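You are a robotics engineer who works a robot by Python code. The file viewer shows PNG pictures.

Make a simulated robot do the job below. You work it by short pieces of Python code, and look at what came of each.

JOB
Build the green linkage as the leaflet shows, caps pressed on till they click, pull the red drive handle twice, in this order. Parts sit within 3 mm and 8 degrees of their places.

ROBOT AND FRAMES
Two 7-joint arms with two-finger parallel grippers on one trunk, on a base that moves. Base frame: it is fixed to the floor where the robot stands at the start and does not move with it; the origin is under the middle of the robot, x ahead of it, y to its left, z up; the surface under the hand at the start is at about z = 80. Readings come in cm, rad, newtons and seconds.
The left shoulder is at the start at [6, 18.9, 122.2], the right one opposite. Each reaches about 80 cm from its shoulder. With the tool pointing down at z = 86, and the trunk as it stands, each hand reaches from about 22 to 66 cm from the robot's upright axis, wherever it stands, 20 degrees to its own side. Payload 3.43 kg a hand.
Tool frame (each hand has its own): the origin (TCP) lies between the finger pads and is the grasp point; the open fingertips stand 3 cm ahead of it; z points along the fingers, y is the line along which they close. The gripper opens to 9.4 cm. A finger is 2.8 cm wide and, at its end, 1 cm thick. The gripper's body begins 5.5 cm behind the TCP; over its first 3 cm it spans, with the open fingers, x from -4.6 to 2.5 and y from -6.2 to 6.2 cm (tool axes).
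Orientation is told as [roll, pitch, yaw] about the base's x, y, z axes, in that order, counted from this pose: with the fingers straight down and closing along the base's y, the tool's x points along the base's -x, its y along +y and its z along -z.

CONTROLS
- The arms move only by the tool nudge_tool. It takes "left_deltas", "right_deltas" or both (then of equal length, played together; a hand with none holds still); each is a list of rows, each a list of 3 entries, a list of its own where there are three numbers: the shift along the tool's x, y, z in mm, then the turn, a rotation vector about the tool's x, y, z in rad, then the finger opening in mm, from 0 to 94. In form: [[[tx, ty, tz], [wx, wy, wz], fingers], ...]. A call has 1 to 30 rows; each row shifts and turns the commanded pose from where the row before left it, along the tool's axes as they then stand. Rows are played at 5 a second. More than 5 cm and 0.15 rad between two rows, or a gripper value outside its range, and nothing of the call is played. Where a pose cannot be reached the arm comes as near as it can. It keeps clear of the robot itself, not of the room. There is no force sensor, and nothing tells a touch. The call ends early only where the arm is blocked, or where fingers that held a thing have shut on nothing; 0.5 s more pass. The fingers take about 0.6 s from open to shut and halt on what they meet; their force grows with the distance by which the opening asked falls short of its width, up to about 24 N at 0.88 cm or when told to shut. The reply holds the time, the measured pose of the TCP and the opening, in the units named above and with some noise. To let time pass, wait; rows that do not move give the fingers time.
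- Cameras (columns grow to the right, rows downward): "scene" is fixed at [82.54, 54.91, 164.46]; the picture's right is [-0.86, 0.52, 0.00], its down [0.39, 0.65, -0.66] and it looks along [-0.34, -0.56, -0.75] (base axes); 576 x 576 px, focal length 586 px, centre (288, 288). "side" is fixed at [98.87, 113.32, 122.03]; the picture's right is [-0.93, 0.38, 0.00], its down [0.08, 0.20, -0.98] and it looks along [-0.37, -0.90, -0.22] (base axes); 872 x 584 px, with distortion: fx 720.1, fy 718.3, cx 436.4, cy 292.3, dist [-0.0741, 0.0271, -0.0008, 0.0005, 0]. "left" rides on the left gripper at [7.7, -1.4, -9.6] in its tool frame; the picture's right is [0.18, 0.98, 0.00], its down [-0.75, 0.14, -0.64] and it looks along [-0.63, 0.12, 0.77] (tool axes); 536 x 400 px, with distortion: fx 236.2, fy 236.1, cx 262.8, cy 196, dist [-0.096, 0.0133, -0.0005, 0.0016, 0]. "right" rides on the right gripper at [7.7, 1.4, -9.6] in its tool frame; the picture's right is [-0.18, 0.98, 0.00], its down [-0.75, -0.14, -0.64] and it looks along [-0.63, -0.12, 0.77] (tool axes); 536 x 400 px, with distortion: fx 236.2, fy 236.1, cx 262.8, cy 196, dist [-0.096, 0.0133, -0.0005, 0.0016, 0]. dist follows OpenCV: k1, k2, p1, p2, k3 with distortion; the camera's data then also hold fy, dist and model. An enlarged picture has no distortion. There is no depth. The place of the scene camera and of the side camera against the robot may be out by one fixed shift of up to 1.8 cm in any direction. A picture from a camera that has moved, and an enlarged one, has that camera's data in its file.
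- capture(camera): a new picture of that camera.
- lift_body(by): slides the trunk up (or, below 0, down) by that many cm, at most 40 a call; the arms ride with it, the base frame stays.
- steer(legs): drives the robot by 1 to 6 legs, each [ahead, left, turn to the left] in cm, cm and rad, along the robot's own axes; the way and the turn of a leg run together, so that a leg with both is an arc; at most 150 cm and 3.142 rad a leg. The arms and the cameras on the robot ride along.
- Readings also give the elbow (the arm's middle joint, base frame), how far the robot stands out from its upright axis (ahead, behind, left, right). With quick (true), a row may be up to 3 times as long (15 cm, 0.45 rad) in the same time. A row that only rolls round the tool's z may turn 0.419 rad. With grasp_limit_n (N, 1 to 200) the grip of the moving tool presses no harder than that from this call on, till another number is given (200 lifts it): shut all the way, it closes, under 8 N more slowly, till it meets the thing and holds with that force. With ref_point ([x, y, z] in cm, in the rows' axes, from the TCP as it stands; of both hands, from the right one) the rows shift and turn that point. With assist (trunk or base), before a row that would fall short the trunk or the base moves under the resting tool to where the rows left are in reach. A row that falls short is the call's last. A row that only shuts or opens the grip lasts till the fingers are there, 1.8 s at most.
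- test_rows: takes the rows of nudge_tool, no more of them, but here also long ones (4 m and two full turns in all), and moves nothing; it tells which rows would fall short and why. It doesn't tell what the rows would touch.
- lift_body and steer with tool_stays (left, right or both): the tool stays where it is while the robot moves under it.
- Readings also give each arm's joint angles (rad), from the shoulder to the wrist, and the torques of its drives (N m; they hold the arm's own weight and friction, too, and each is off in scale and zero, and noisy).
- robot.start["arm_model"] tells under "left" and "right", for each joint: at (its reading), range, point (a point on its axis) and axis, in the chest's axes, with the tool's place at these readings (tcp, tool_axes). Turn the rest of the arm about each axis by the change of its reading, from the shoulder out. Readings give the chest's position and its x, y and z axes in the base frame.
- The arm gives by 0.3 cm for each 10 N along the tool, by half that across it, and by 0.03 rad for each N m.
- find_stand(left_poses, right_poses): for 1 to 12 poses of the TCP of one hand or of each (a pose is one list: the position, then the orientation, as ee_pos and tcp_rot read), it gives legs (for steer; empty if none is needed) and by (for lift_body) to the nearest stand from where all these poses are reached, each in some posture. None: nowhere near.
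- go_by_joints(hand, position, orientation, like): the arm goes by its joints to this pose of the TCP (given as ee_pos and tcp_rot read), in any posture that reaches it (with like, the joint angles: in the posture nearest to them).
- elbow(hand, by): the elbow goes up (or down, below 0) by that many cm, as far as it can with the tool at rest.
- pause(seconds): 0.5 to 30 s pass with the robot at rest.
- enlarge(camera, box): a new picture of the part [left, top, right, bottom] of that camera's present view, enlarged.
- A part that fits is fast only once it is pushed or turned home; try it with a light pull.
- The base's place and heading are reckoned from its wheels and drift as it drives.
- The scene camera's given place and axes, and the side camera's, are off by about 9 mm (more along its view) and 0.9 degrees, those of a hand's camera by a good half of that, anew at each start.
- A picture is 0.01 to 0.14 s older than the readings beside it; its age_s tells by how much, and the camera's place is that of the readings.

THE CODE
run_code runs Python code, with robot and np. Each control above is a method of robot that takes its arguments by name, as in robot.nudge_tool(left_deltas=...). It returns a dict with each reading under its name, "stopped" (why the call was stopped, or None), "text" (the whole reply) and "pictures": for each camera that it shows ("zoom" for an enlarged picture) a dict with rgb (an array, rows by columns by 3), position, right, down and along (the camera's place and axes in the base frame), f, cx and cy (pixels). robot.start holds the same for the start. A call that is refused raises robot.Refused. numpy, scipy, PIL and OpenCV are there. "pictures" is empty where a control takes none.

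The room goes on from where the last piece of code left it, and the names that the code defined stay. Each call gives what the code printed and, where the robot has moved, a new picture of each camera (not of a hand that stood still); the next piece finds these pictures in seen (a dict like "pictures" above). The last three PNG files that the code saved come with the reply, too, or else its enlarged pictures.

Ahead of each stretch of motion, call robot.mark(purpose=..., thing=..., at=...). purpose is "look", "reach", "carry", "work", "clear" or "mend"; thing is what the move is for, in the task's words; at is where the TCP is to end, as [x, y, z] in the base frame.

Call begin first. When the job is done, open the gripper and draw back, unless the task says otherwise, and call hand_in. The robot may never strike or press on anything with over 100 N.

Request:
begin()

```text
The code runs in /workdir/runs/start0.
time_s: 0.0
left_ee_pos: [43.12, 19.64, 103.76]
left_tcp_rot: [-0.001, 0.001, 0.002]
left_gripper_width: 9.4
left_joint angles: [0.017, 0.41, 0.367, 1.82, 0.0, 0.545, -0.017]
left_joint torques: [-0.45, -11.25, -6.72, -2.88, 0.07, 0.12, 0.11]
left_elbow: [25.78, 19.19, 145.48]
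right_ee_pos: [32.15, -13.8, 107.23]
right_tcp_rot: [0.002, 0.003, 0.001]
right_gripper_width: 9.4
right_joint angles: [-0.194, -0.061, 0.616, 2.079, 0.0, 0.508, 0.194]
right_joint torques: [0.24, -6.27, -8.23, -4.01, 0.0, 0.01, -0.21]
right_elbow: [16.15, -16.95, 149.9]
trunk travel left (down, up): [-79.4, 19.6]
robot x, y, heading: [0.06, 0.25, 0.001]
stands out: [47.6, 23.0, 25.8, 26.6]
chest position: [0.15, 0.11, 122.27]
chest axes: [[1.0, 0.0, -0.0013], [0.0, 1.0, -0.0001], [0.0013, 0.0001, 1.0]]
at 0 s; pictures: scene, right, left, side
```

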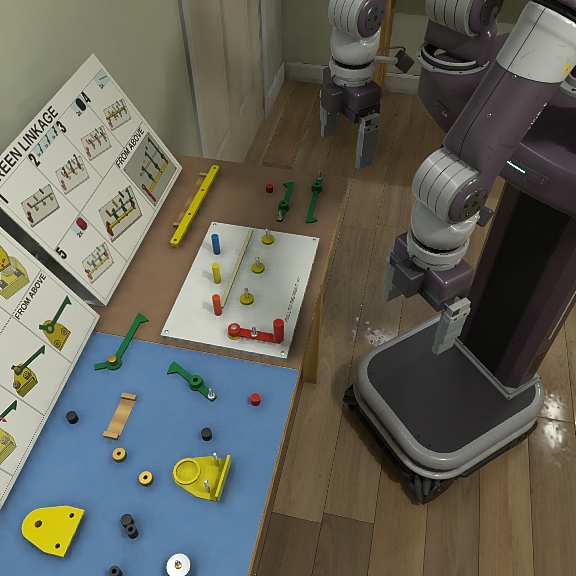

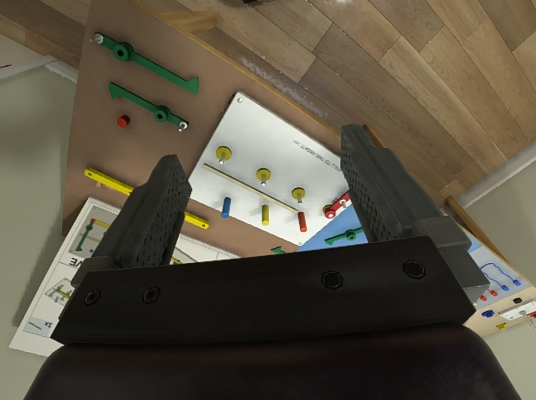

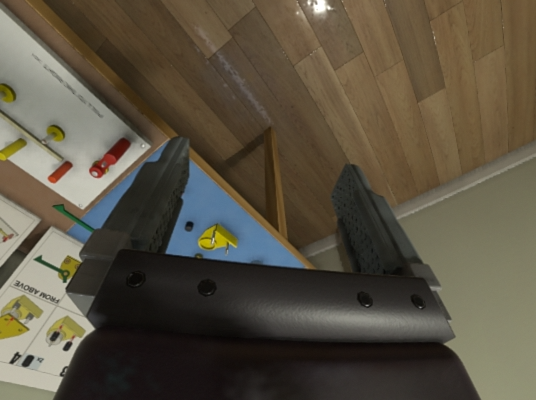

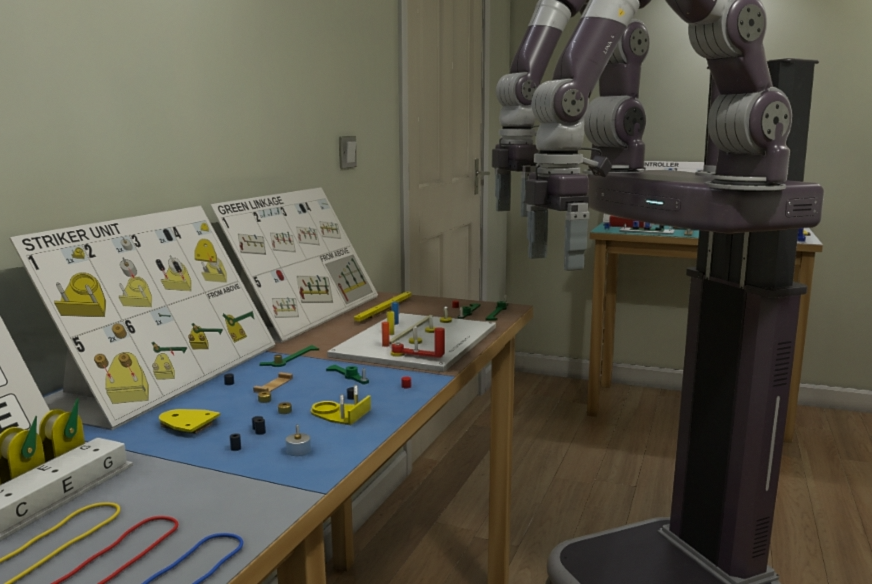

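```python
from PIL import Image
import cv2
def save(p,name):
    Image.fromarray(p['rgb'] if isinstance(p,dict) else p).save(name)
r=robot.enlarge(camera='scene',box=[0,40,200,320])
print(r['text']); z=r['pictures']['zoom']; print({k:(v if k!='rgb' else v.shape) for k,v in z.items()})
save(z,'a.png')
r=robot.enlarge(camera='side',box=[200,175,390,350]); save(r['pictures']['zoom'],'b.png')
r=robot.enlarge(camera='scene',box=[140,150,350,370]); save(r['pictures']['zoom'],'c.png')
print(robot.start.keys())
```

```text
2.06 times; it has an f, cx and cy of its own
{'position': array([ 82.54,  54.91, 164.46]), 'right': array([-0.8566,  0.516 ,  0.    ]), 'down': array([ 0.3888,  0.6454, -0.6575]), 'along': array([-0.3393, -0.5632, -0.7534]), 'f': 1206.6, 'cx': 592.5, 'cy': 510.2, 'age_s': 0.102, 'rgb': (576, 576, 3)}
dict_keys(['stopped', 'text', 'time_s', 'left_ee_pos', 'left_tcp_rot', 'left_gripper_width', 'left_joint angles', 'left_joint torques', 'left_elbow', 'right_ee_pos', 'right_tcp_rot', 'right_gripper_width', 'right_joint angles', 'right_joint torques', 'right_elbow', 'trunk travel left (down, up)', 'robot x, y, heading', 'stands out', 'chest position', 'chest axes', 'pictures', 'arm_model'])
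at 0 s; pictures: a.png, b.png, c.png
```

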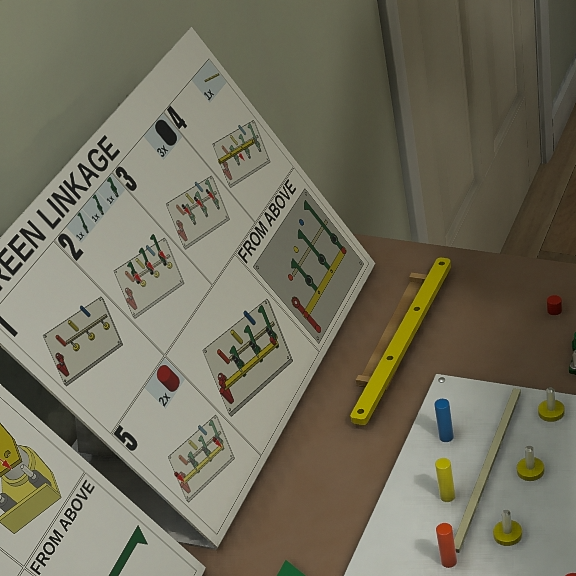

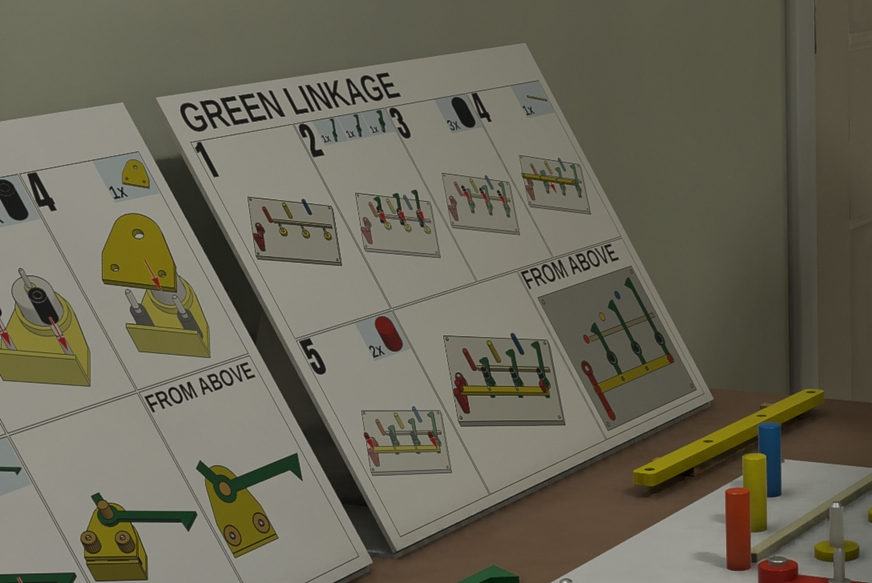

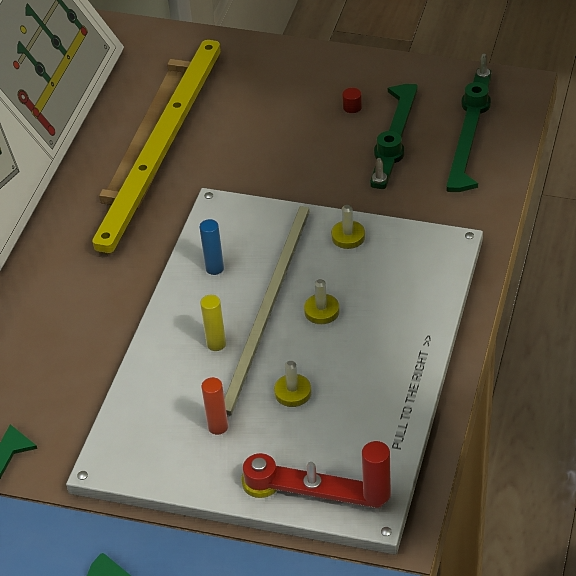

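```python
def zoom(cam,box,name=None):
    r=robot.enlarge(camera=cam,box=[float(b) for b in box]); z=r['pictures']['zoom']
    if name: save(z,name)
    return z
zoom('scene',[115,120,195,215],'a.png')
zoom('scene',[80,175,150,250],'b.png')
zoom('scene',[25,115,105,200],'c.png')
```

```text
at 0 s; pictures: a.png, b.png, c.png
```

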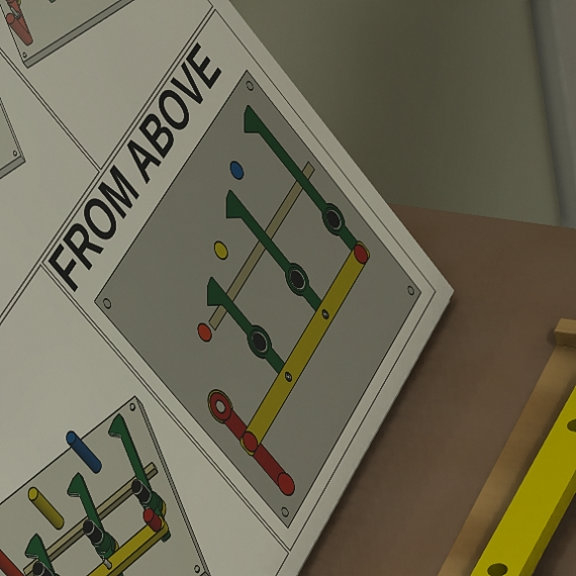

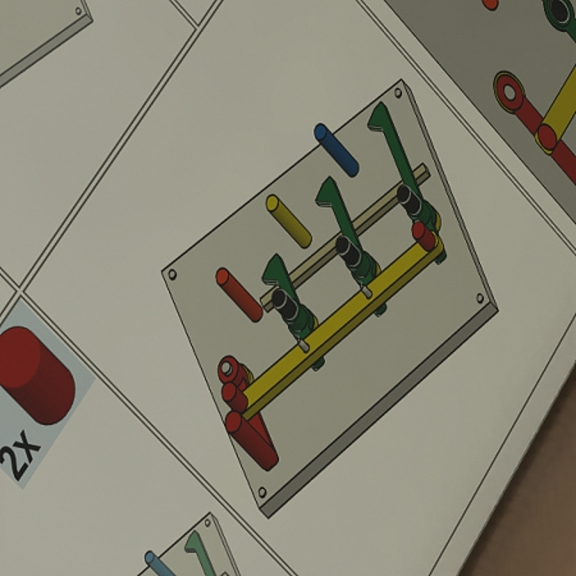

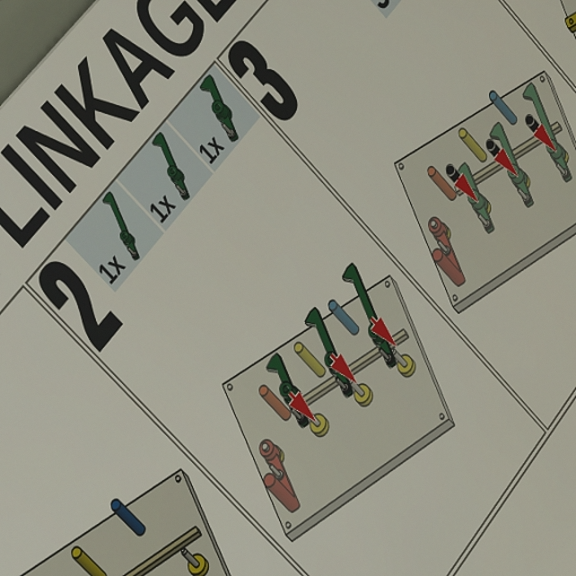

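```python
zoom('side',[290,240,385,310],'a.png')
zoom('side',[230,195,350,265],'b.png')
zoom('side',[245,255,340,325],'c.png')
```

```text
at 0 s; pictures: a.png, b.png, c.png
```

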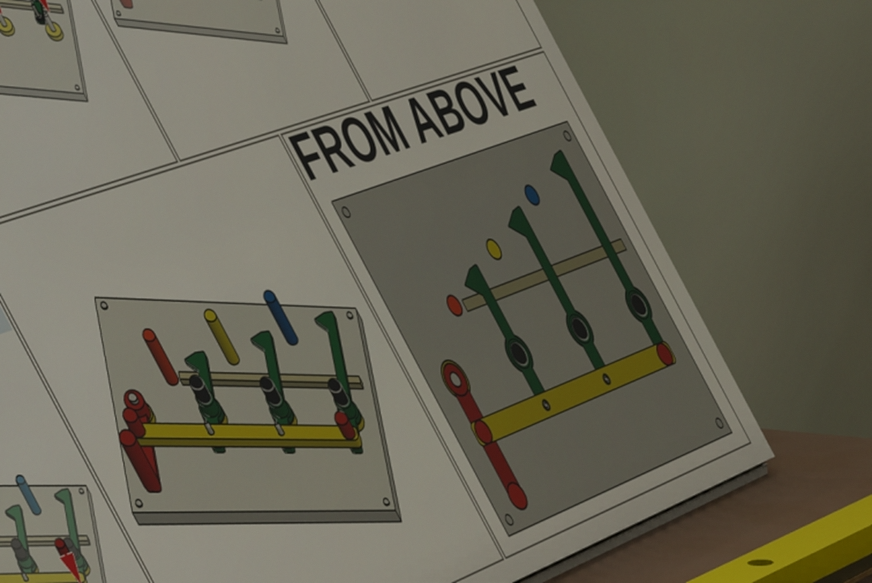

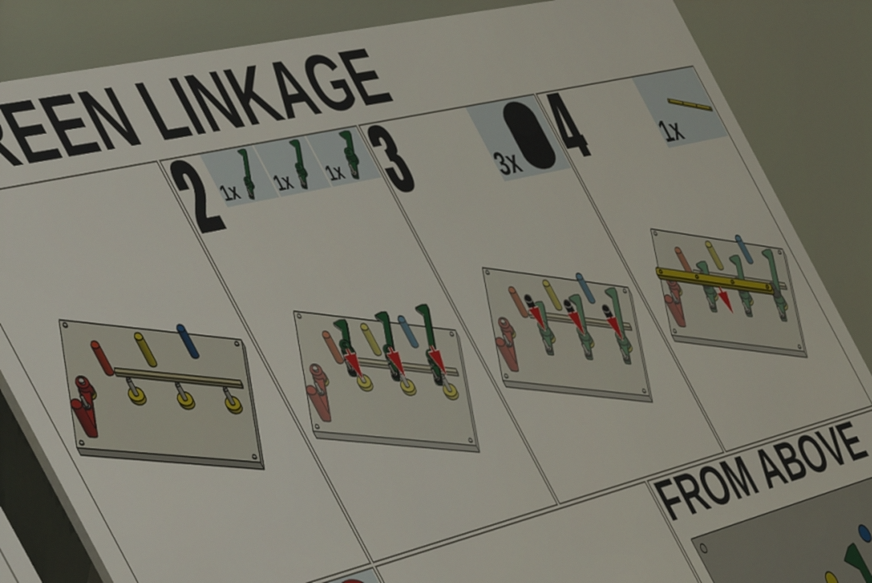

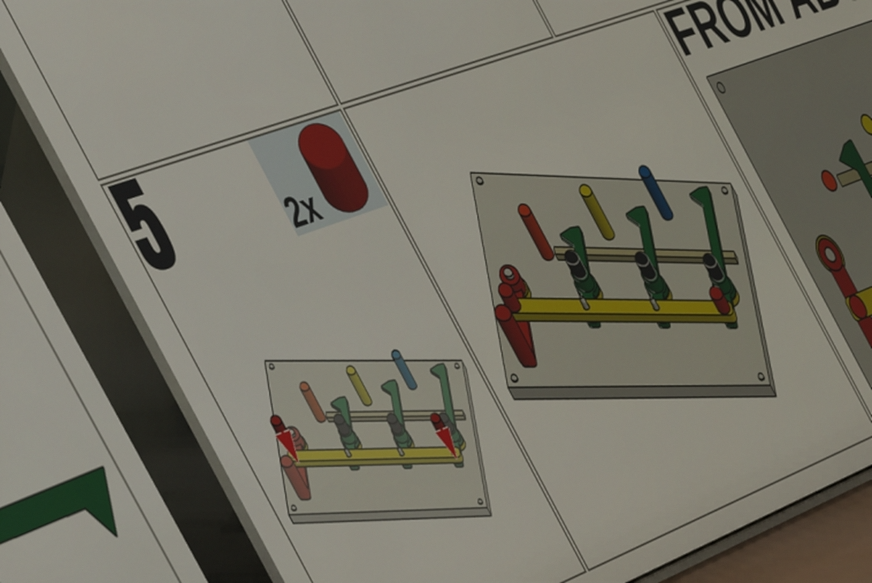

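```python
zoom('scene',[80,300,280,480],'a.png')
zoom('scene',[245,155,341,235],'b.png')
zoom('scene',[10,390,240,576],'c.png')
```

```text
at 0 s; pictures: a.png, b.png, c.png
```

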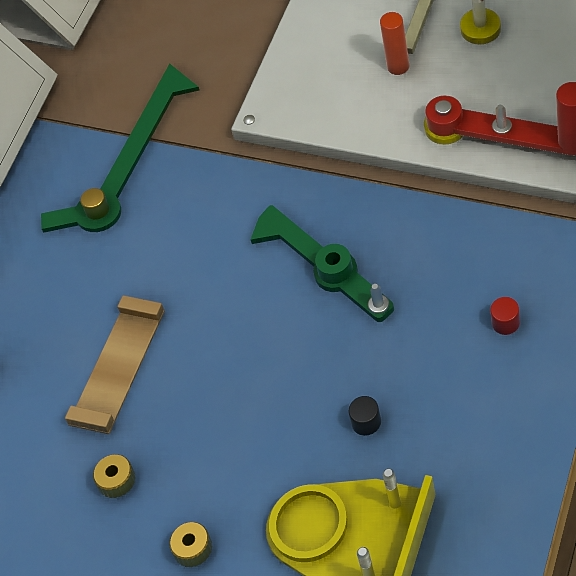

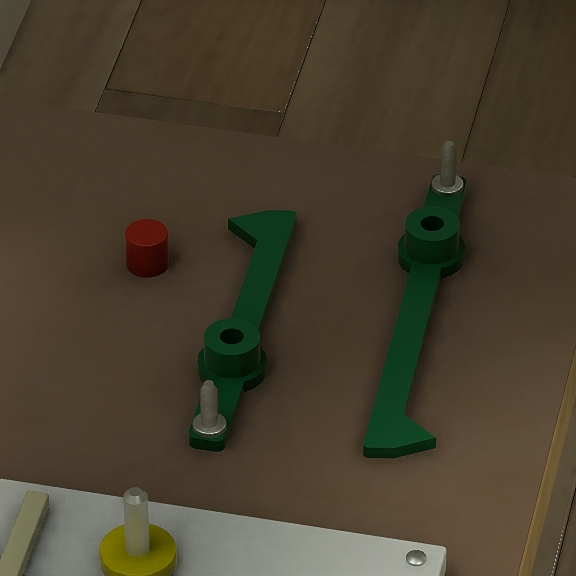

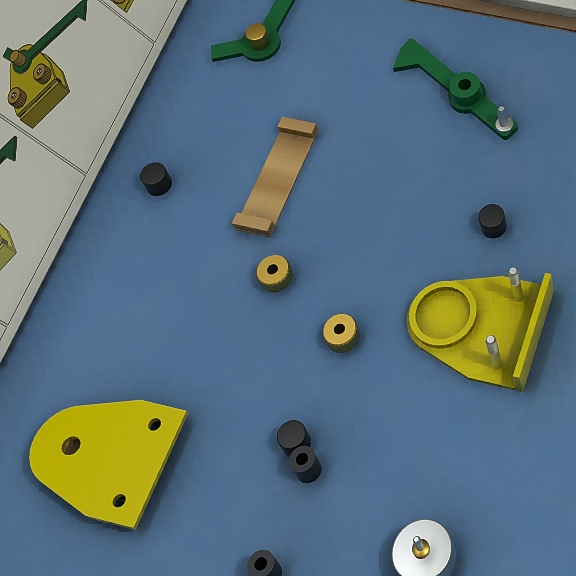

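```python
zoom('side',[200,335,430,470],'a.png')
zoom('side',[320,280,520,380],'b.png')
zoom('right',[60,10,380,260],'c.png')
```

```text
at 0 s; pictures: a.png, b.png, c.png
```

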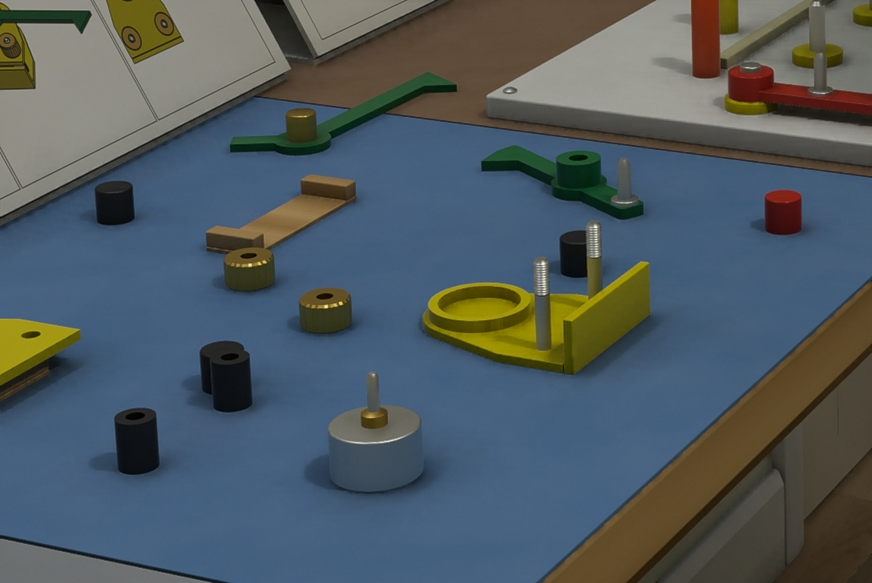

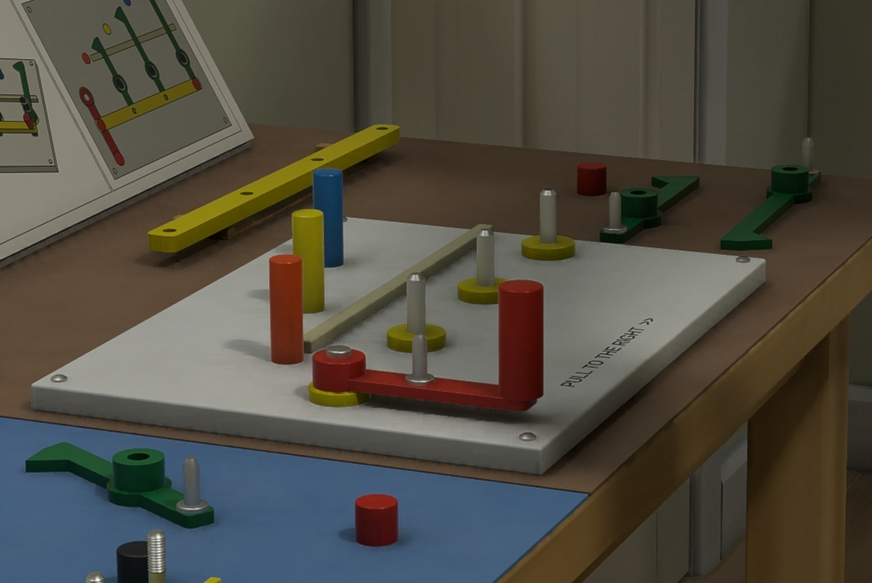

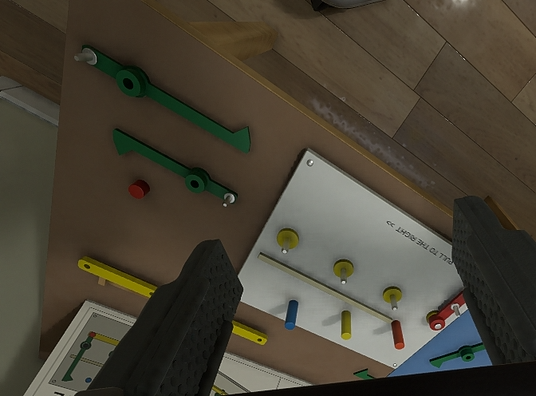

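```python
np.set_printoptions(precision=3,suppress=True,linewidth=160)
P0=robot.start['pictures']
for k,p in P0.items(): print(k,{a:(b if a!='rgb' else b.shape) for a,b in p.items()})
print(robot.start['arm_model'])
Z={}
def zz(key,cam,box,name=None):
    r=robot.enlarge(camera=cam,box=[float(b) for b in box]); z=r['pictures']['zoom']; z['cam']=cam
    z['reading']={k:v for k,v in r.items() if k not in('pictures',)}
    Z[key]=z
    if name: save(z,name)
    return z
z=zz('s1','scene',[200,210,330,340],'a.png'); print(z['reading'])
zz('s2','scene',[155,260,305,410],'b.png')
z=zz('r1','right',[170,80,370,260],'c.png'); print({a:(b if a!='rgb' else b.shape) for a,b in z.items()})
```

```text
scene {'position': array([ 82.54,  54.91, 164.46]), 'right': array([-0.857,  0.516,  0.   ]), 'down': array([ 0.389,  0.645, -0.657]), 'along': array([-0.339, -0.563, -0.753]), 'f': 586.5, 'cx': 288.0, 'cy': 288.0, 'age_s': 0.102, 'rgb': (576, 576, 3)}
right {'position': array([ 24.34, -12.17, 116.9 ]), 'right': array([0.183, 0.983, 0.001]), 'down': array([ 0.754, -0.141,  0.642]), 'along': array([ 0.631, -0.117, -0.767]), 'f': 236.2, 'cx': 262.8, 'cy': 196.0, 'fy': 236.1, 'dist': array([-0.096,  0.013, -0.001,  0.002,  0.   ]), 'model': 'radial', 'age_s': 0.028, 'rgb': (400, 536, 3)}
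left {'position': array([ 35.39,  18.17, 113.35]), 'right': array([-0.183,  0.983, -0.001]), 'down': array([0.754, 0.141, 0.642]), 'along': array([ 0.631,  0.117, -0.767]), 'f': 236.2, 'cx': 262.8, 'cy': 196.0, 'fy': 236.1, 'dist': array([-0.096,  0.013, -0.001,  0.002,  0.   ]), 'model': 'radial', 'age_s': 0.039, 'rgb': (400, 536, 3)}
side {'position': array([ 98.87, 113.32, 122.03]), 'right': array([-0.925,  0.379,  0.   ]), 'down': array([ 0.084,  0.204, -0.975]), 'along': array([-0.369, -0.903, -0.22 ]), 'f': 720.1, 'cx': 436.4, 'cy': 292.3, 'fy': 718.3, 'dist': array([-0.074,  0.027, -0.001,  0.001,  0.   ]), 'model': 'radial', 'age_s': 0.063, 'rgb': (584, 872, 3)}
{'left': {'at': [0.0178, 0.40945, 0.366, 1.82055, -0.00017, 0.54542, -0.0178], 'range': [[-2.25147, 2.25147], [-0.31416, 2.70526], [-0.45379, 1.65806], [0.03491, 2.56563], [-2.86234, 2.86234], [-2.00713, 0.95993], [-3.00197, 3.00197]], 'point': [[5.86, 18.87, -9.95], [5.84, 18.87, 0.05], [12.15, 18.98, 14.62], [25.72, 19.22, 23.55], [33.18, 19.35, 17.96], [42.75, 19.52, 2.25], [42.75, 19.53, -4.75]], 'axis': [[-0.0013, -0.0001, 1.0], [-0.0178, 0.9998, 0.0001], [-0.0178, 0.9998, 0.0001], [-0.0178, 0.9998, 0.0001], [-0.5198, -0.0094, 0.8542], [-0.0177, 0.9998, 0.0002], [-0.0014, -0.0002, 1.0]], 'slides': [False, False, False, False, False, False, False], 'tcp': [42.77, 19.53, -18.25], 'tool_axes': [[-1.0, 0.0, -0.0014], [0.0, 1.0, 0.0002], [0.0014, 0.0002, -1.0]]}, 'right': {'at': [-0.19338, -0.06074, 0.61593, 2.07834, -0.00017, 0.50789, 0.19373], 'range': [[-2.25147, 2.25147], [-0.31416, 2.70526], [-0.45379, 1.65806], [0.03491, 2.56563], [-2.86234, 2.86234], [-2.00713, 0.95993], [-3.00197, 3.00197]], 'point': [[5.86, -18.9, -9.95], [5.84, -18.9, 0.05], [4.88, -19.09, 15.89], [15.97, -16.91, 27.57], [23.08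, -15.52, 21.71], [31.88, -13.8, 5.65], [31.9, -13.8, -1.35]], 'axis': [[0.0013, 0.0001, -1.0], [-0.1922, 0.9813, -0.0001], [-0.1922, 0.9813, -0.0001], [-0.1922, 0.9813, -0.0001], [0.4787, 0.0937, -0.873], [-0.1924, 0.9813, -0.0002], [0.0016, 0.0001, -1.0]], 'slides': [False, False, False, False, False, False, False], 'tcp': [31.92, -13.8, -14.85], 'tool_axes': [[-1.0, 0.0, -0.0016], [0.0, 1.0, 0.0001], [0.0016, 0.0001, -1.0]]}}
{'stopped': None, 'text': '4.43 times; it has an f, cx and cy of its own', '4.43 times; it has an f, cx and cy of its own': ''}
{'position': array([ 24.34, -12.17, 116.9 ]), 'right': array([0.183, 0.983, 0.001]), 'down': array([ 0.754, -0.141,  0.642]), 'along': array([ 0.631, -0.117, -0.767]), 'f': 500.3, 'cx': 252.2, 'cy': 256.2, 'age_s': 0.028, 'rgb': (396, 536, 3), 'cam': 'right', 'reading': {'stopped': None, 'text': '2.12 times; it has an f, cx and cy of its own', '2.12 times; it has an f, cx and cy of its own': ''}}
at 0 s; pictures: a.png, b.png, c.png
```

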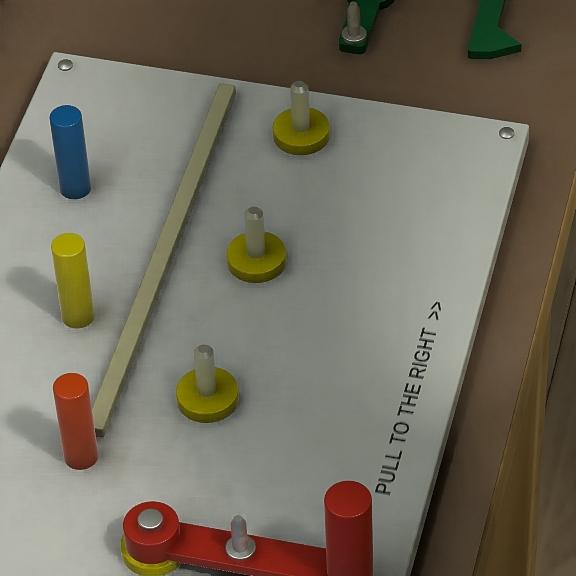

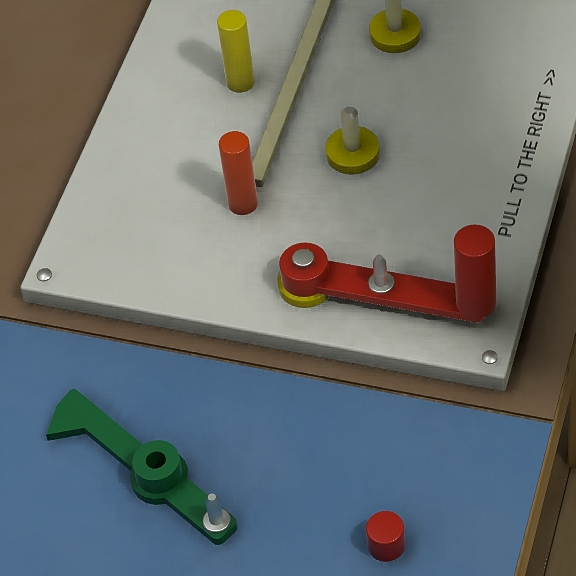

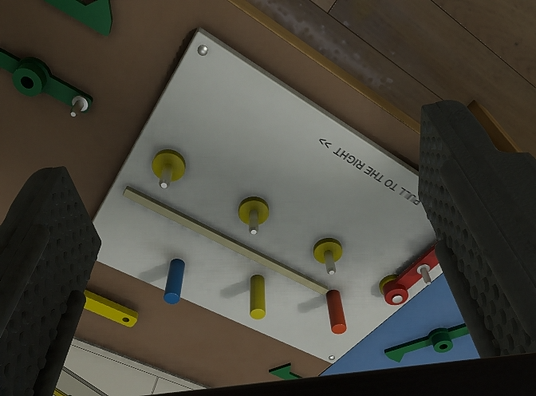

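```python
zz('d1','side',[320,280,520,380],'a.png')
zz('r2','right',[70,15,250,150],'b.png')
zz('l1','left',[0,70,260,270],'c.png')
zz('s3','scene',[245,155,341,235]); zz('d2','side',[200,335,430,470]); zz('s4','scene',[10,390,240,576]); zz('s5','scene',[80,300,280,480]); zz('s6','scene',[140,150,350,370])
def ray(p,uv):
    u,v=uv
    x=(u-p['cx'])/p['f']; y=(v-p['cy'])/p.get('fy',p['f'])
    if 'dist' in p:
        K=np.array([[p['f'],0,p['cx']],[0,p['fy'],p['cy']],[0,0,1]])
        x,y=cv2.undistortPointsIter(np.array([[[u,v]]],float),K,np.array(p['dist']),None,None,(3,100,1e-9))[0,0]
    d=x*p['right']+y*p['down']+p['along']
    return np.array(p['position'],float),d/np.linalg.norm(d)
def onz(p,uv,z):
    o,d=ray(p,uv); return o+d*(z-o[2])/d[2]
def tri(obs):
    A=np.zeros((3,3));b=np.zeros(3);rs=[ray(p,uv) for p,uv in obs]
    for o,d in rs:
        M=np.eye(3)-np.outer(d,d);A+=M;b+=M@o
    X=np.linalg.solve(A,b)
    return X,[round(float(np.linalg.norm(np.cross(X-o,d))),2) for o,d in rs]
print(tri([(Z['s1'],(506,132)),(Z['r1'],(203,50)),(Z['d1'],(743,259))]))
print(tri([(Z['s1'],(299,86)),(Z['r1'],(163,185)),(Z['d1'],(548,191))]))
print(tri([(Z['s1'],(254,211)),(Z['r1'],(253,229)),(Z['d1'],(485,231))]))
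print(tri([(Z['s1'],(204,349)),(Z['r1'],(332,272)),(Z['d1'],(415,275))]))
```

```text
(array([ 34.011, -16.362,  82.329]), [1.23, 1.09, 0.64])
(array([ 41.979, -21.137,  85.353]), [1.29, 1.01, 0.56])
(array([ 47.42 , -15.538,  85.134]), [1.27, 0.9, 0.65])
(array([53.06 , -9.749, 85.121]), [1.27, 0.96, 0.66])
at 0 s; pictures: a.png, b.png, c.png
```

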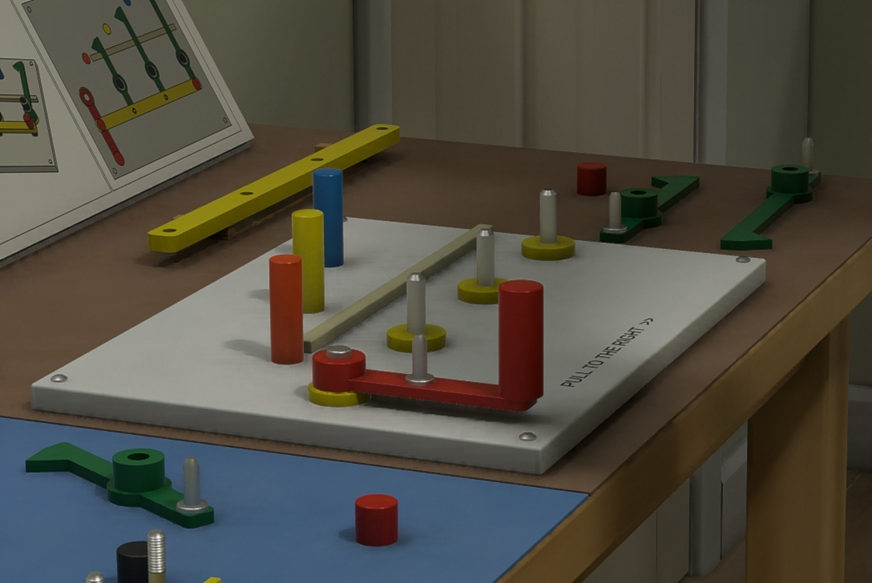

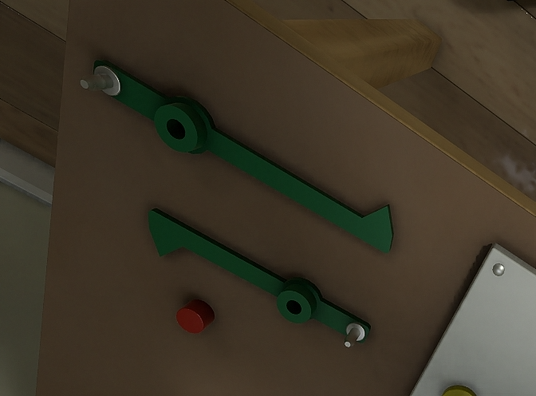

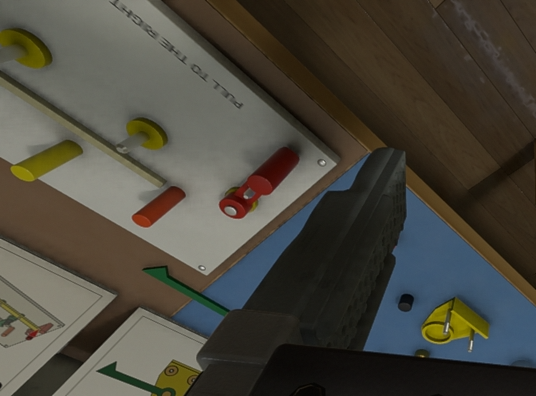

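```python
from scipy.optimize import least_squares
from scipy.spatial.transform import Rotation as Rot
OBS={
'scA':[('s1',506,132),('r1',203,50),('d1',743,259),('r2',499,269)],
'scB':[('s1',65,64)],
'scC':[('s2',44,274),('d1',58,378),('r1',331,357),('l1',202,268)],
'scD':[('s2',489,356),('d1',527,436),('l1',322,163)],
'p3':[('s1',299,86),('r1',163,185),('d1',548,191)],
'p2':[('s1',254,211),('r1',253,229),('d1',485,231)],
'p1':[('s1',204,349),('r1',332,272),('d1',415,275),('l1',121,149)],
'blue':[('s1',66,116),('r1',172,297),('d1',327,171)],
'yel':[('s1',69,245),('r1',257,312),('d1',308,212),('l1',23,172)],
'ora':[('s1',71,385),('r1',339,328),('d1',285,258),('l1',142,219)],
'hpiv':[('s1',150,518),('r1',397,299),('d1',338,350),('l1',231,211)],
'hpin':[('s1',238,518),('r1',428,281),('d1',419,335)],
'knob':[('s1',348,499),('d1',520,285),('l1',260,184)],
'rc1':[('s3',146,233),('r2',191,319),('d1',591,165)],
'Mhub':[('s3',232,336),('r2',294,306),('d1',639,192)],
'Mpin':[('s3',208,383),('r2',348,344),('d1',614,192)],
'Lhub':[('s3',432,223),('r2',176,128),('d1',790,168)],
'Lpin':[('s3',449,144),('r2',84,84),('d1',808,138)],
'Shub':[('s2',156,460),('r1',443,343),('d1',138,456),('d2',578,157)],
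'Spin':[('s2',212,496),('d1',191,459)],
'rc2':[('s2',385,527),('d1',376,499),('d2',783,196)],
'bc1':[('s5',364,409),('d2',577,236),('l1',406,305)],
'bc2':[('s4',153,173),('d2',114,187)],
'bc3':[('s4',291,433),('d2',221,347)],
'sp1':[('s4',302,459),('d2',230,356)],
'sp2':[('s4',260,564),('d2',136,415)],
'nut1':[('s4',272,269),('d2',249,256)],
'nut2':[('s4',339,329),('d2',325,296)],
'bolt1':[('s4',513,271),('d2',594,223),('l1',445,340)],
'bolt2':[('s4',491,339),('d2',541,259),('l1',470,351)],
'mot':[('s4',416,539),('d2',373,373)],
'brass':[('s4',255,31),('d2',301,113)],
'bh0':[('s6',105,235),('d1',169,230)],
'bh1':[('s6',143,167),('d1',247,193)],
'bh2':[('s6',177,104),('d1',317,159)],
'bh3':[('s6',209,46),('d1',381,128)],
}
OBS['bh0'].append(('r1',125,319))
def camR(p): 
    R=np.array([p['right'],p['down'],p['along']]).T
    u,_,vt=np.linalg.svd(R); return u@vt
cams=['scene','side','right','left']
def corr(p,c):
    R=camR(p); R2=R@Rot.from_rotvec(c[3:6]).as_matrix()
    q=dict(p); q['position']=np.array(p['position'])+R@c[:3]; q['right'],q['down'],q['along']=R2.T
    return q
def proj(p,X):
    X=np.asarray(X,float)
    Y=(X-p['position'])@np.array([p['right'],p['down'],p['along']]).T
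    x=Y[...,0]/Y[...,2]; y=Y[...,1]/Y[...,2]
    if 'dist' in p:
        k1,k2,p1,p2,k3=p['dist']; r2=x*x+y*y; s=1+k1*r2+k2*r2**2+k3*r2**3
        x,y=x*s+2*p1*x*y+p2*(r2+2*x*x), y*s+p1*(r2+2*y*y)+2*p2*x*y
    return np.stack([p['cx']+p['f']*x,p['cy']+p.get('fy',p['f'])*y],-1)
names=list(OBS)
X0=np.array([tri([(Z[k],(u,v)) for k,u,v in OBS[n]])[0] if len(OBS[n])>1 else onz(Z[OBS[n][0][0]],OBS[n][0][1:],82) for n in names])
def res(x):
    C=x[:24].reshape(4,6); X=x[24:].reshape(-1,3); r=[]
    Q={k:corr(Z[k],C[cams.index(Z[k]['cam'])]) for k in Z}
    D=dict(zip(names,X))
    for n,Xi in D.items():
        for k,u,v in OBS[n]: r+=list((proj(Q[k],Xi)-[u+.5,v+.5])/1.0)
    for i in range(4):
        r+=list(C[i,:3]/(1.2 if i<2 else .3))+list(C[i,3:]/(.012 if i<2 else .006))
    for g in [['scA','scB','scC','scD'],['p1','p2','p3'],['blue','yel','ora'],['Mhub','Lhub','Shub'],['bc1','bc2','bc3'],['rc1','rc2'],['bh0','bh1','bh2','bh3']]:
        zs=np.array([D[n][2] for n in g]); r+=list((zs-zs.mean())/.03)
    return np.array(r)
s=least_squares(res,np.r_[np.zeros(24),X0.ravel()],loss='soft_l1')
C0=s.x[:24].reshape(4,6); W=dict(zip(names,s.x[24:].reshape(-1,3)))
print(C0, np.sqrt(np.mean(s.fun**2)), np.abs(s.fun).max())
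for n in names: print(n,W[n])
```

```text
[[-1.221 -0.489  0.034  0.002 -0.008  0.   ]
 [-1.012  1.035  0.275 -0.002 -0.006  0.002]
 [ 0.003  0.162  0.147 -0.003  0.001 -0.002]
 [ 0.174 -0.188 -0.247  0.003 -0.001  0.004]] 0.6228419787200842 6.350862382028026
scA [ 35.17  -17.578  81.304]
scB [ 50.543 -32.273  81.304]
scC [ 70.233 -11.512  81.306]
scD [54.863  3.109 81.301]
p3 [ 43.323 -22.384  84.347]
p2 [ 48.859 -16.528  84.339]
p1 [ 54.479 -10.614  84.366]
blue [ 53.742 -24.63   85.772]
yel [ 57.047 -17.577  85.764]
ora [ 60.401 -10.557  85.762]
hpiv [60.063 -4.748 83.291]
hpin [57.39  -2.285 84.274]
knob [54.202  0.835 86.84 ]
rc1 [ 34.619 -37.146  81.52 ]
Mhub [ 34.91  -30.35   81.638]
Mpin [ 37.458 -27.7    82.536]
Lhub [ 25.306 -32.013  81.637]
Lpin [ 22.854 -34.747  82.499]
Shub [70.071  0.576 81.633]
Spin [68.917  3.941 82.433]
rc2 [63.138  8.523 81.521]
bc1 [72.662 10.021 81.498]
bc2 [89.822 -3.697 81.495]
bc3 [88.106 16.33  81.504]
sp1 [88.041 18.183 81.875]
sp2 [91.861 22.206 81.881]
nut1 [85.565  6.23  81.171]
nut2 [83.483 11.896 81.2  ]
bolt1 [73.401 15.215 83.966]
bolt2 [76.309 18.252 83.945]
mot [84.259 25.904 83.672]
brass [ 80.514 -10.666  81.638]
bh0 [ 59.601 -31.833  81.753]
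bh1 [ 53.801 -37.525  81.752]
bh2 [ 48.048 -43.319  81.751]
bh3 [ 42.301 -49.082  81.75 ]
at 0 s; pictures: none, as the robot has not moved
```

```python
for i in range(3):
    r=robot.capture(camera='right'); p=r['pictures']['right']; print(p['position'],p['along'],p['age_s'],{k:v for k,v in r.items() if k!='pictures'})
U=W['scA']-W['scD']+W['scB']-W['scC']; U[2]=0; U/=np.linalg.norm(U); V=np.array([-U[1],U[0],0]); print(U,V,np.degrees(np.arctan2(V[1],V[0])))
uv=lambda X:np.array([X@U,X@V,X[2]])
for n in names: print(n,uv(W[n]))
SC=corr(P0['scene'],C0[0]); SD=corr(P0['side'],C0[1])
for q in [(345,400),(420,503),(545,420)]: print('base',onz(SC,q,8))
for q in [(353,375),(425,480),(545,405)]: print('base top',onz(SC,q,22))
for q in [(182,168),(105,305),(98,318),(0,505),(348,178),(300,370),(250,576)]: print('tbl',uv(onz(SC,q,80)))
print('leaf',uv(tri([(SC,(93,53)),(SD,(320,187))])[0]))
print('leg',uv(onz(SC,(310,382),0)))
zz('t','side',[480,140,640,280],'a.png'); zz('t','side',[250,330,800,584],'b.png'); zz('t','scene',[370,240,500,370],'c.png'); del Z['t']
```

```text
[ 24.34 -12.17 116.9 ] [ 0.631 -0.117 -0.767] 0.028 {'stopped': None, 'text': 'taken', 'taken': ''}
[ 24.34 -12.17 116.9 ] [ 0.631 -0.117 -0.767] 0.028 {'stopped': None, 'text': 'taken', 'taken': ''}
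[ 24.34 -12.17 116.9 ] [ 0.631 -0.117 -0.767] 0.028 {'stopped': None, 'text': 'taken', 'taken': ''}
[-0.689 -0.725  0.   ] [ 0.725 -0.689  0.   ] -43.536426646070574
scA [-11.483  37.605  81.304]
scB [-11.419  58.87   81.304]
scC [-40.032  58.844  81.306]
scD [-40.044  37.631  81.301]
p3 [-13.615  46.825  84.347]
p2 [-21.673  46.804  84.339]
p1 [-29.832  46.804  84.366]
blue [-19.163  55.925  85.772]
yel [-26.553  53.463  85.764]
ora [-33.952  51.059  85.762]
hpiv [-37.93   46.812  83.291]
hpin [-37.874  43.178  84.274]
knob [-37.94   38.718  86.84 ]
rc1 [ 3.082 50.683 81.52 ]
Mhub [-2.045 46.213 81.638]
Mpin [-5.721 46.234 82.536]
Lhub [ 5.777 40.397 81.637]
Lpin [ 9.447 40.502 82.499]
Shub [-48.683  50.4    81.633]
Spin [-50.328  47.246  82.433]
rc2 [-49.669  39.901  81.521]
bc1 [-57.315  45.773  81.498]
bc2 [-59.191  67.662  81.495]
bc3 [-72.527  52.623  81.504]
sp1 [-73.825  51.3    81.875]
sp2 [-79.373  51.298  81.881]
nut1 [-63.454  57.738  81.171]
nut2 [-66.129  52.326  81.2  ]
bolt1 [-61.59   42.73   83.966]
bolt2 [-65.794  42.746  83.945]
mot [-76.818  43.24   83.672]
brass [-47.727  65.714  81.638]
bh0 [-17.977  65.134  81.753]
bh1 [-9.856 64.85  81.752]
bh2 [-1.693 64.671 81.751]
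bh3 [ 6.444 64.474 81.75 ]
base [ 22.322 -16.76    8.   ]
base [22.906 19.642  8.   ]
base [-24.57   19.248   8.   ]
base top [ 21.199 -16.003  22.   ]
base top [23.52  18.797 22.   ]
base top [-18.397  19.093  22.   ]
tbl [ 6.927 72.831 80.   ]
tbl [-35.777  72.903  80.   ]
tbl [-38.95   72.853  80.   ]
tbl [-74.227  71.912  80.   ]
tbl [11.524 34.239 80.   ]
tbl [-41.976  34.13   80.   ]
tbl [-75.514  33.865  80.   ]
leaf [  5.995  87.617 106.974]
leg [ 5.687 40.197  0.   ]
at 0 s; pictures: a.png, b.png, c.png
```

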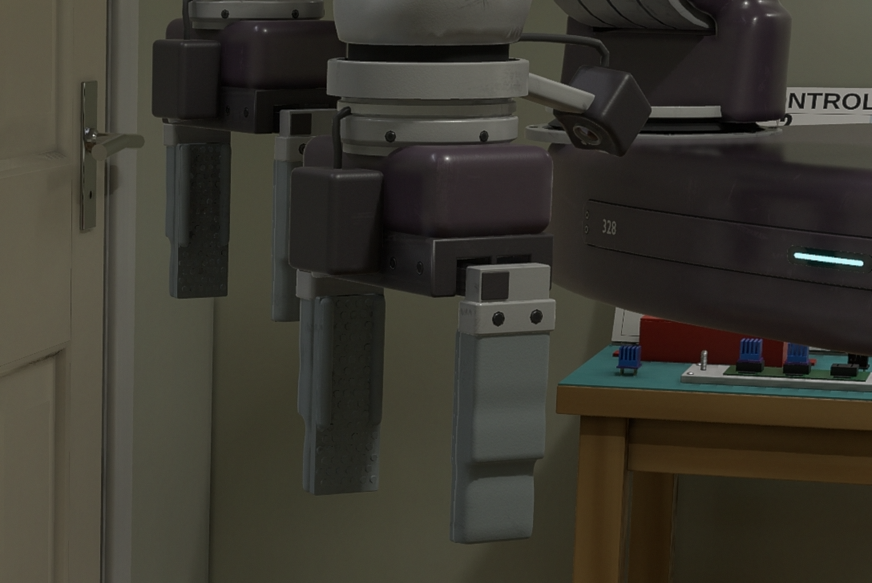

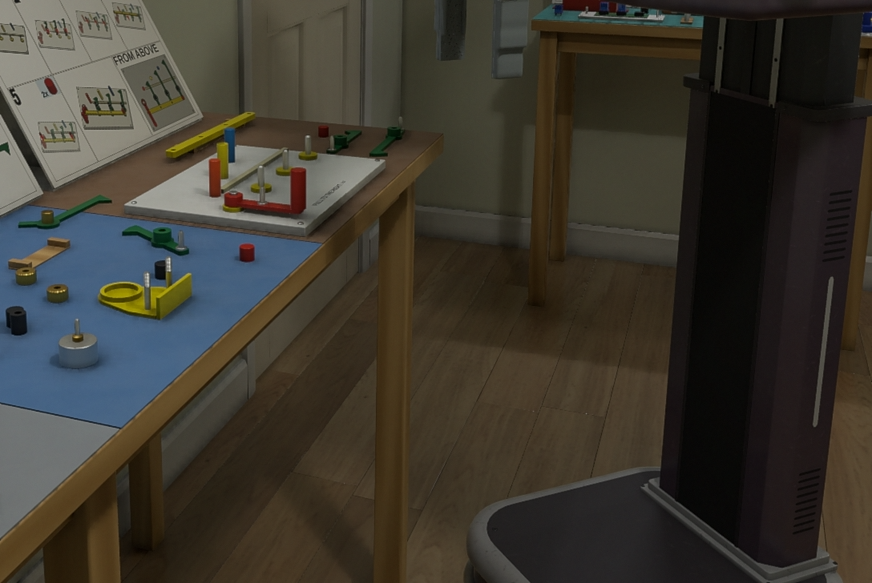

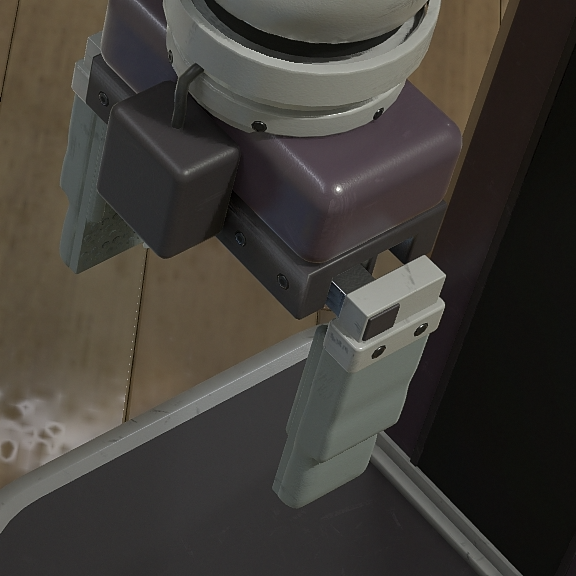

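```python
xy=lambda u,v,z:U*u+V*v+np.array([0,0,z])
YAW=np.arctan2(V[1],V[0])
tgt=xy(-30,11.5,0)[:2]; th=YAW
R2=lambda a:np.array([[np.cos(a),-np.sin(a)],[np.sin(a),np.cos(a)]])
al=R2(-th/2)@tgt/(np.sin(th/2)/(th/2)); print(tgt,al)
end=np.r_[tgt+R2(th)@np.array([43.1,19.6]),103.8]
robot.mark(purpose='reach',thing='green levers of the linkage',at=end.tolist())
r=robot.steer(legs=[[float(al[0]),float(al[1]),float(th)]]); print(r['text']); LAST=r
```

```text
[29.001 13.827] [22.339 24.173]
time_s: 2.8
left_ee_pos: [73.06, -2.21, 103.76]
left_tcp_rot: [0.0, 0.003, -0.764]
left_gripper_width: 9.4
left_joint angles: [0.017, 0.412, 0.365, 1.819, 0.0, 0.548, -0.017]
left_joint torques: [-0.48, -11.64, -6.49, -2.58, 0.09, 0.08, 0.09]
left_elbow: [60.31, 9.23, 145.74]
right_ee_pos: [42.18, -18.75, 107.2]
right_tcp_rot: [0.0, 0.004, -0.767]
right_gripper_width: 9.4
right_joint angles: [-0.194, -0.059, 0.614, 2.077, 0.0, 0.511, 0.194]
right_joint torques: [0.08, -6.82, -8.1, -3.52, -0.12, 0.01, -0.2]
right_elbow: [28.59, -9.99, 149.73]
trunk travel left (down, up): [-79.4, 19.6]
robot x, y, heading: [28.53, 13.42, -0.771]
stands out: [47.8, 26.3, 26.2, 26.5]
chest position: [28.71, 13.32, 122.14]
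chest axes: [[0.7206, -0.6933, -0.0019], [0.6933, 0.7206, -0.0005], [0.0018, -0.001, 1.0]]
at 3 s; pictures: scene, right, left, side
```

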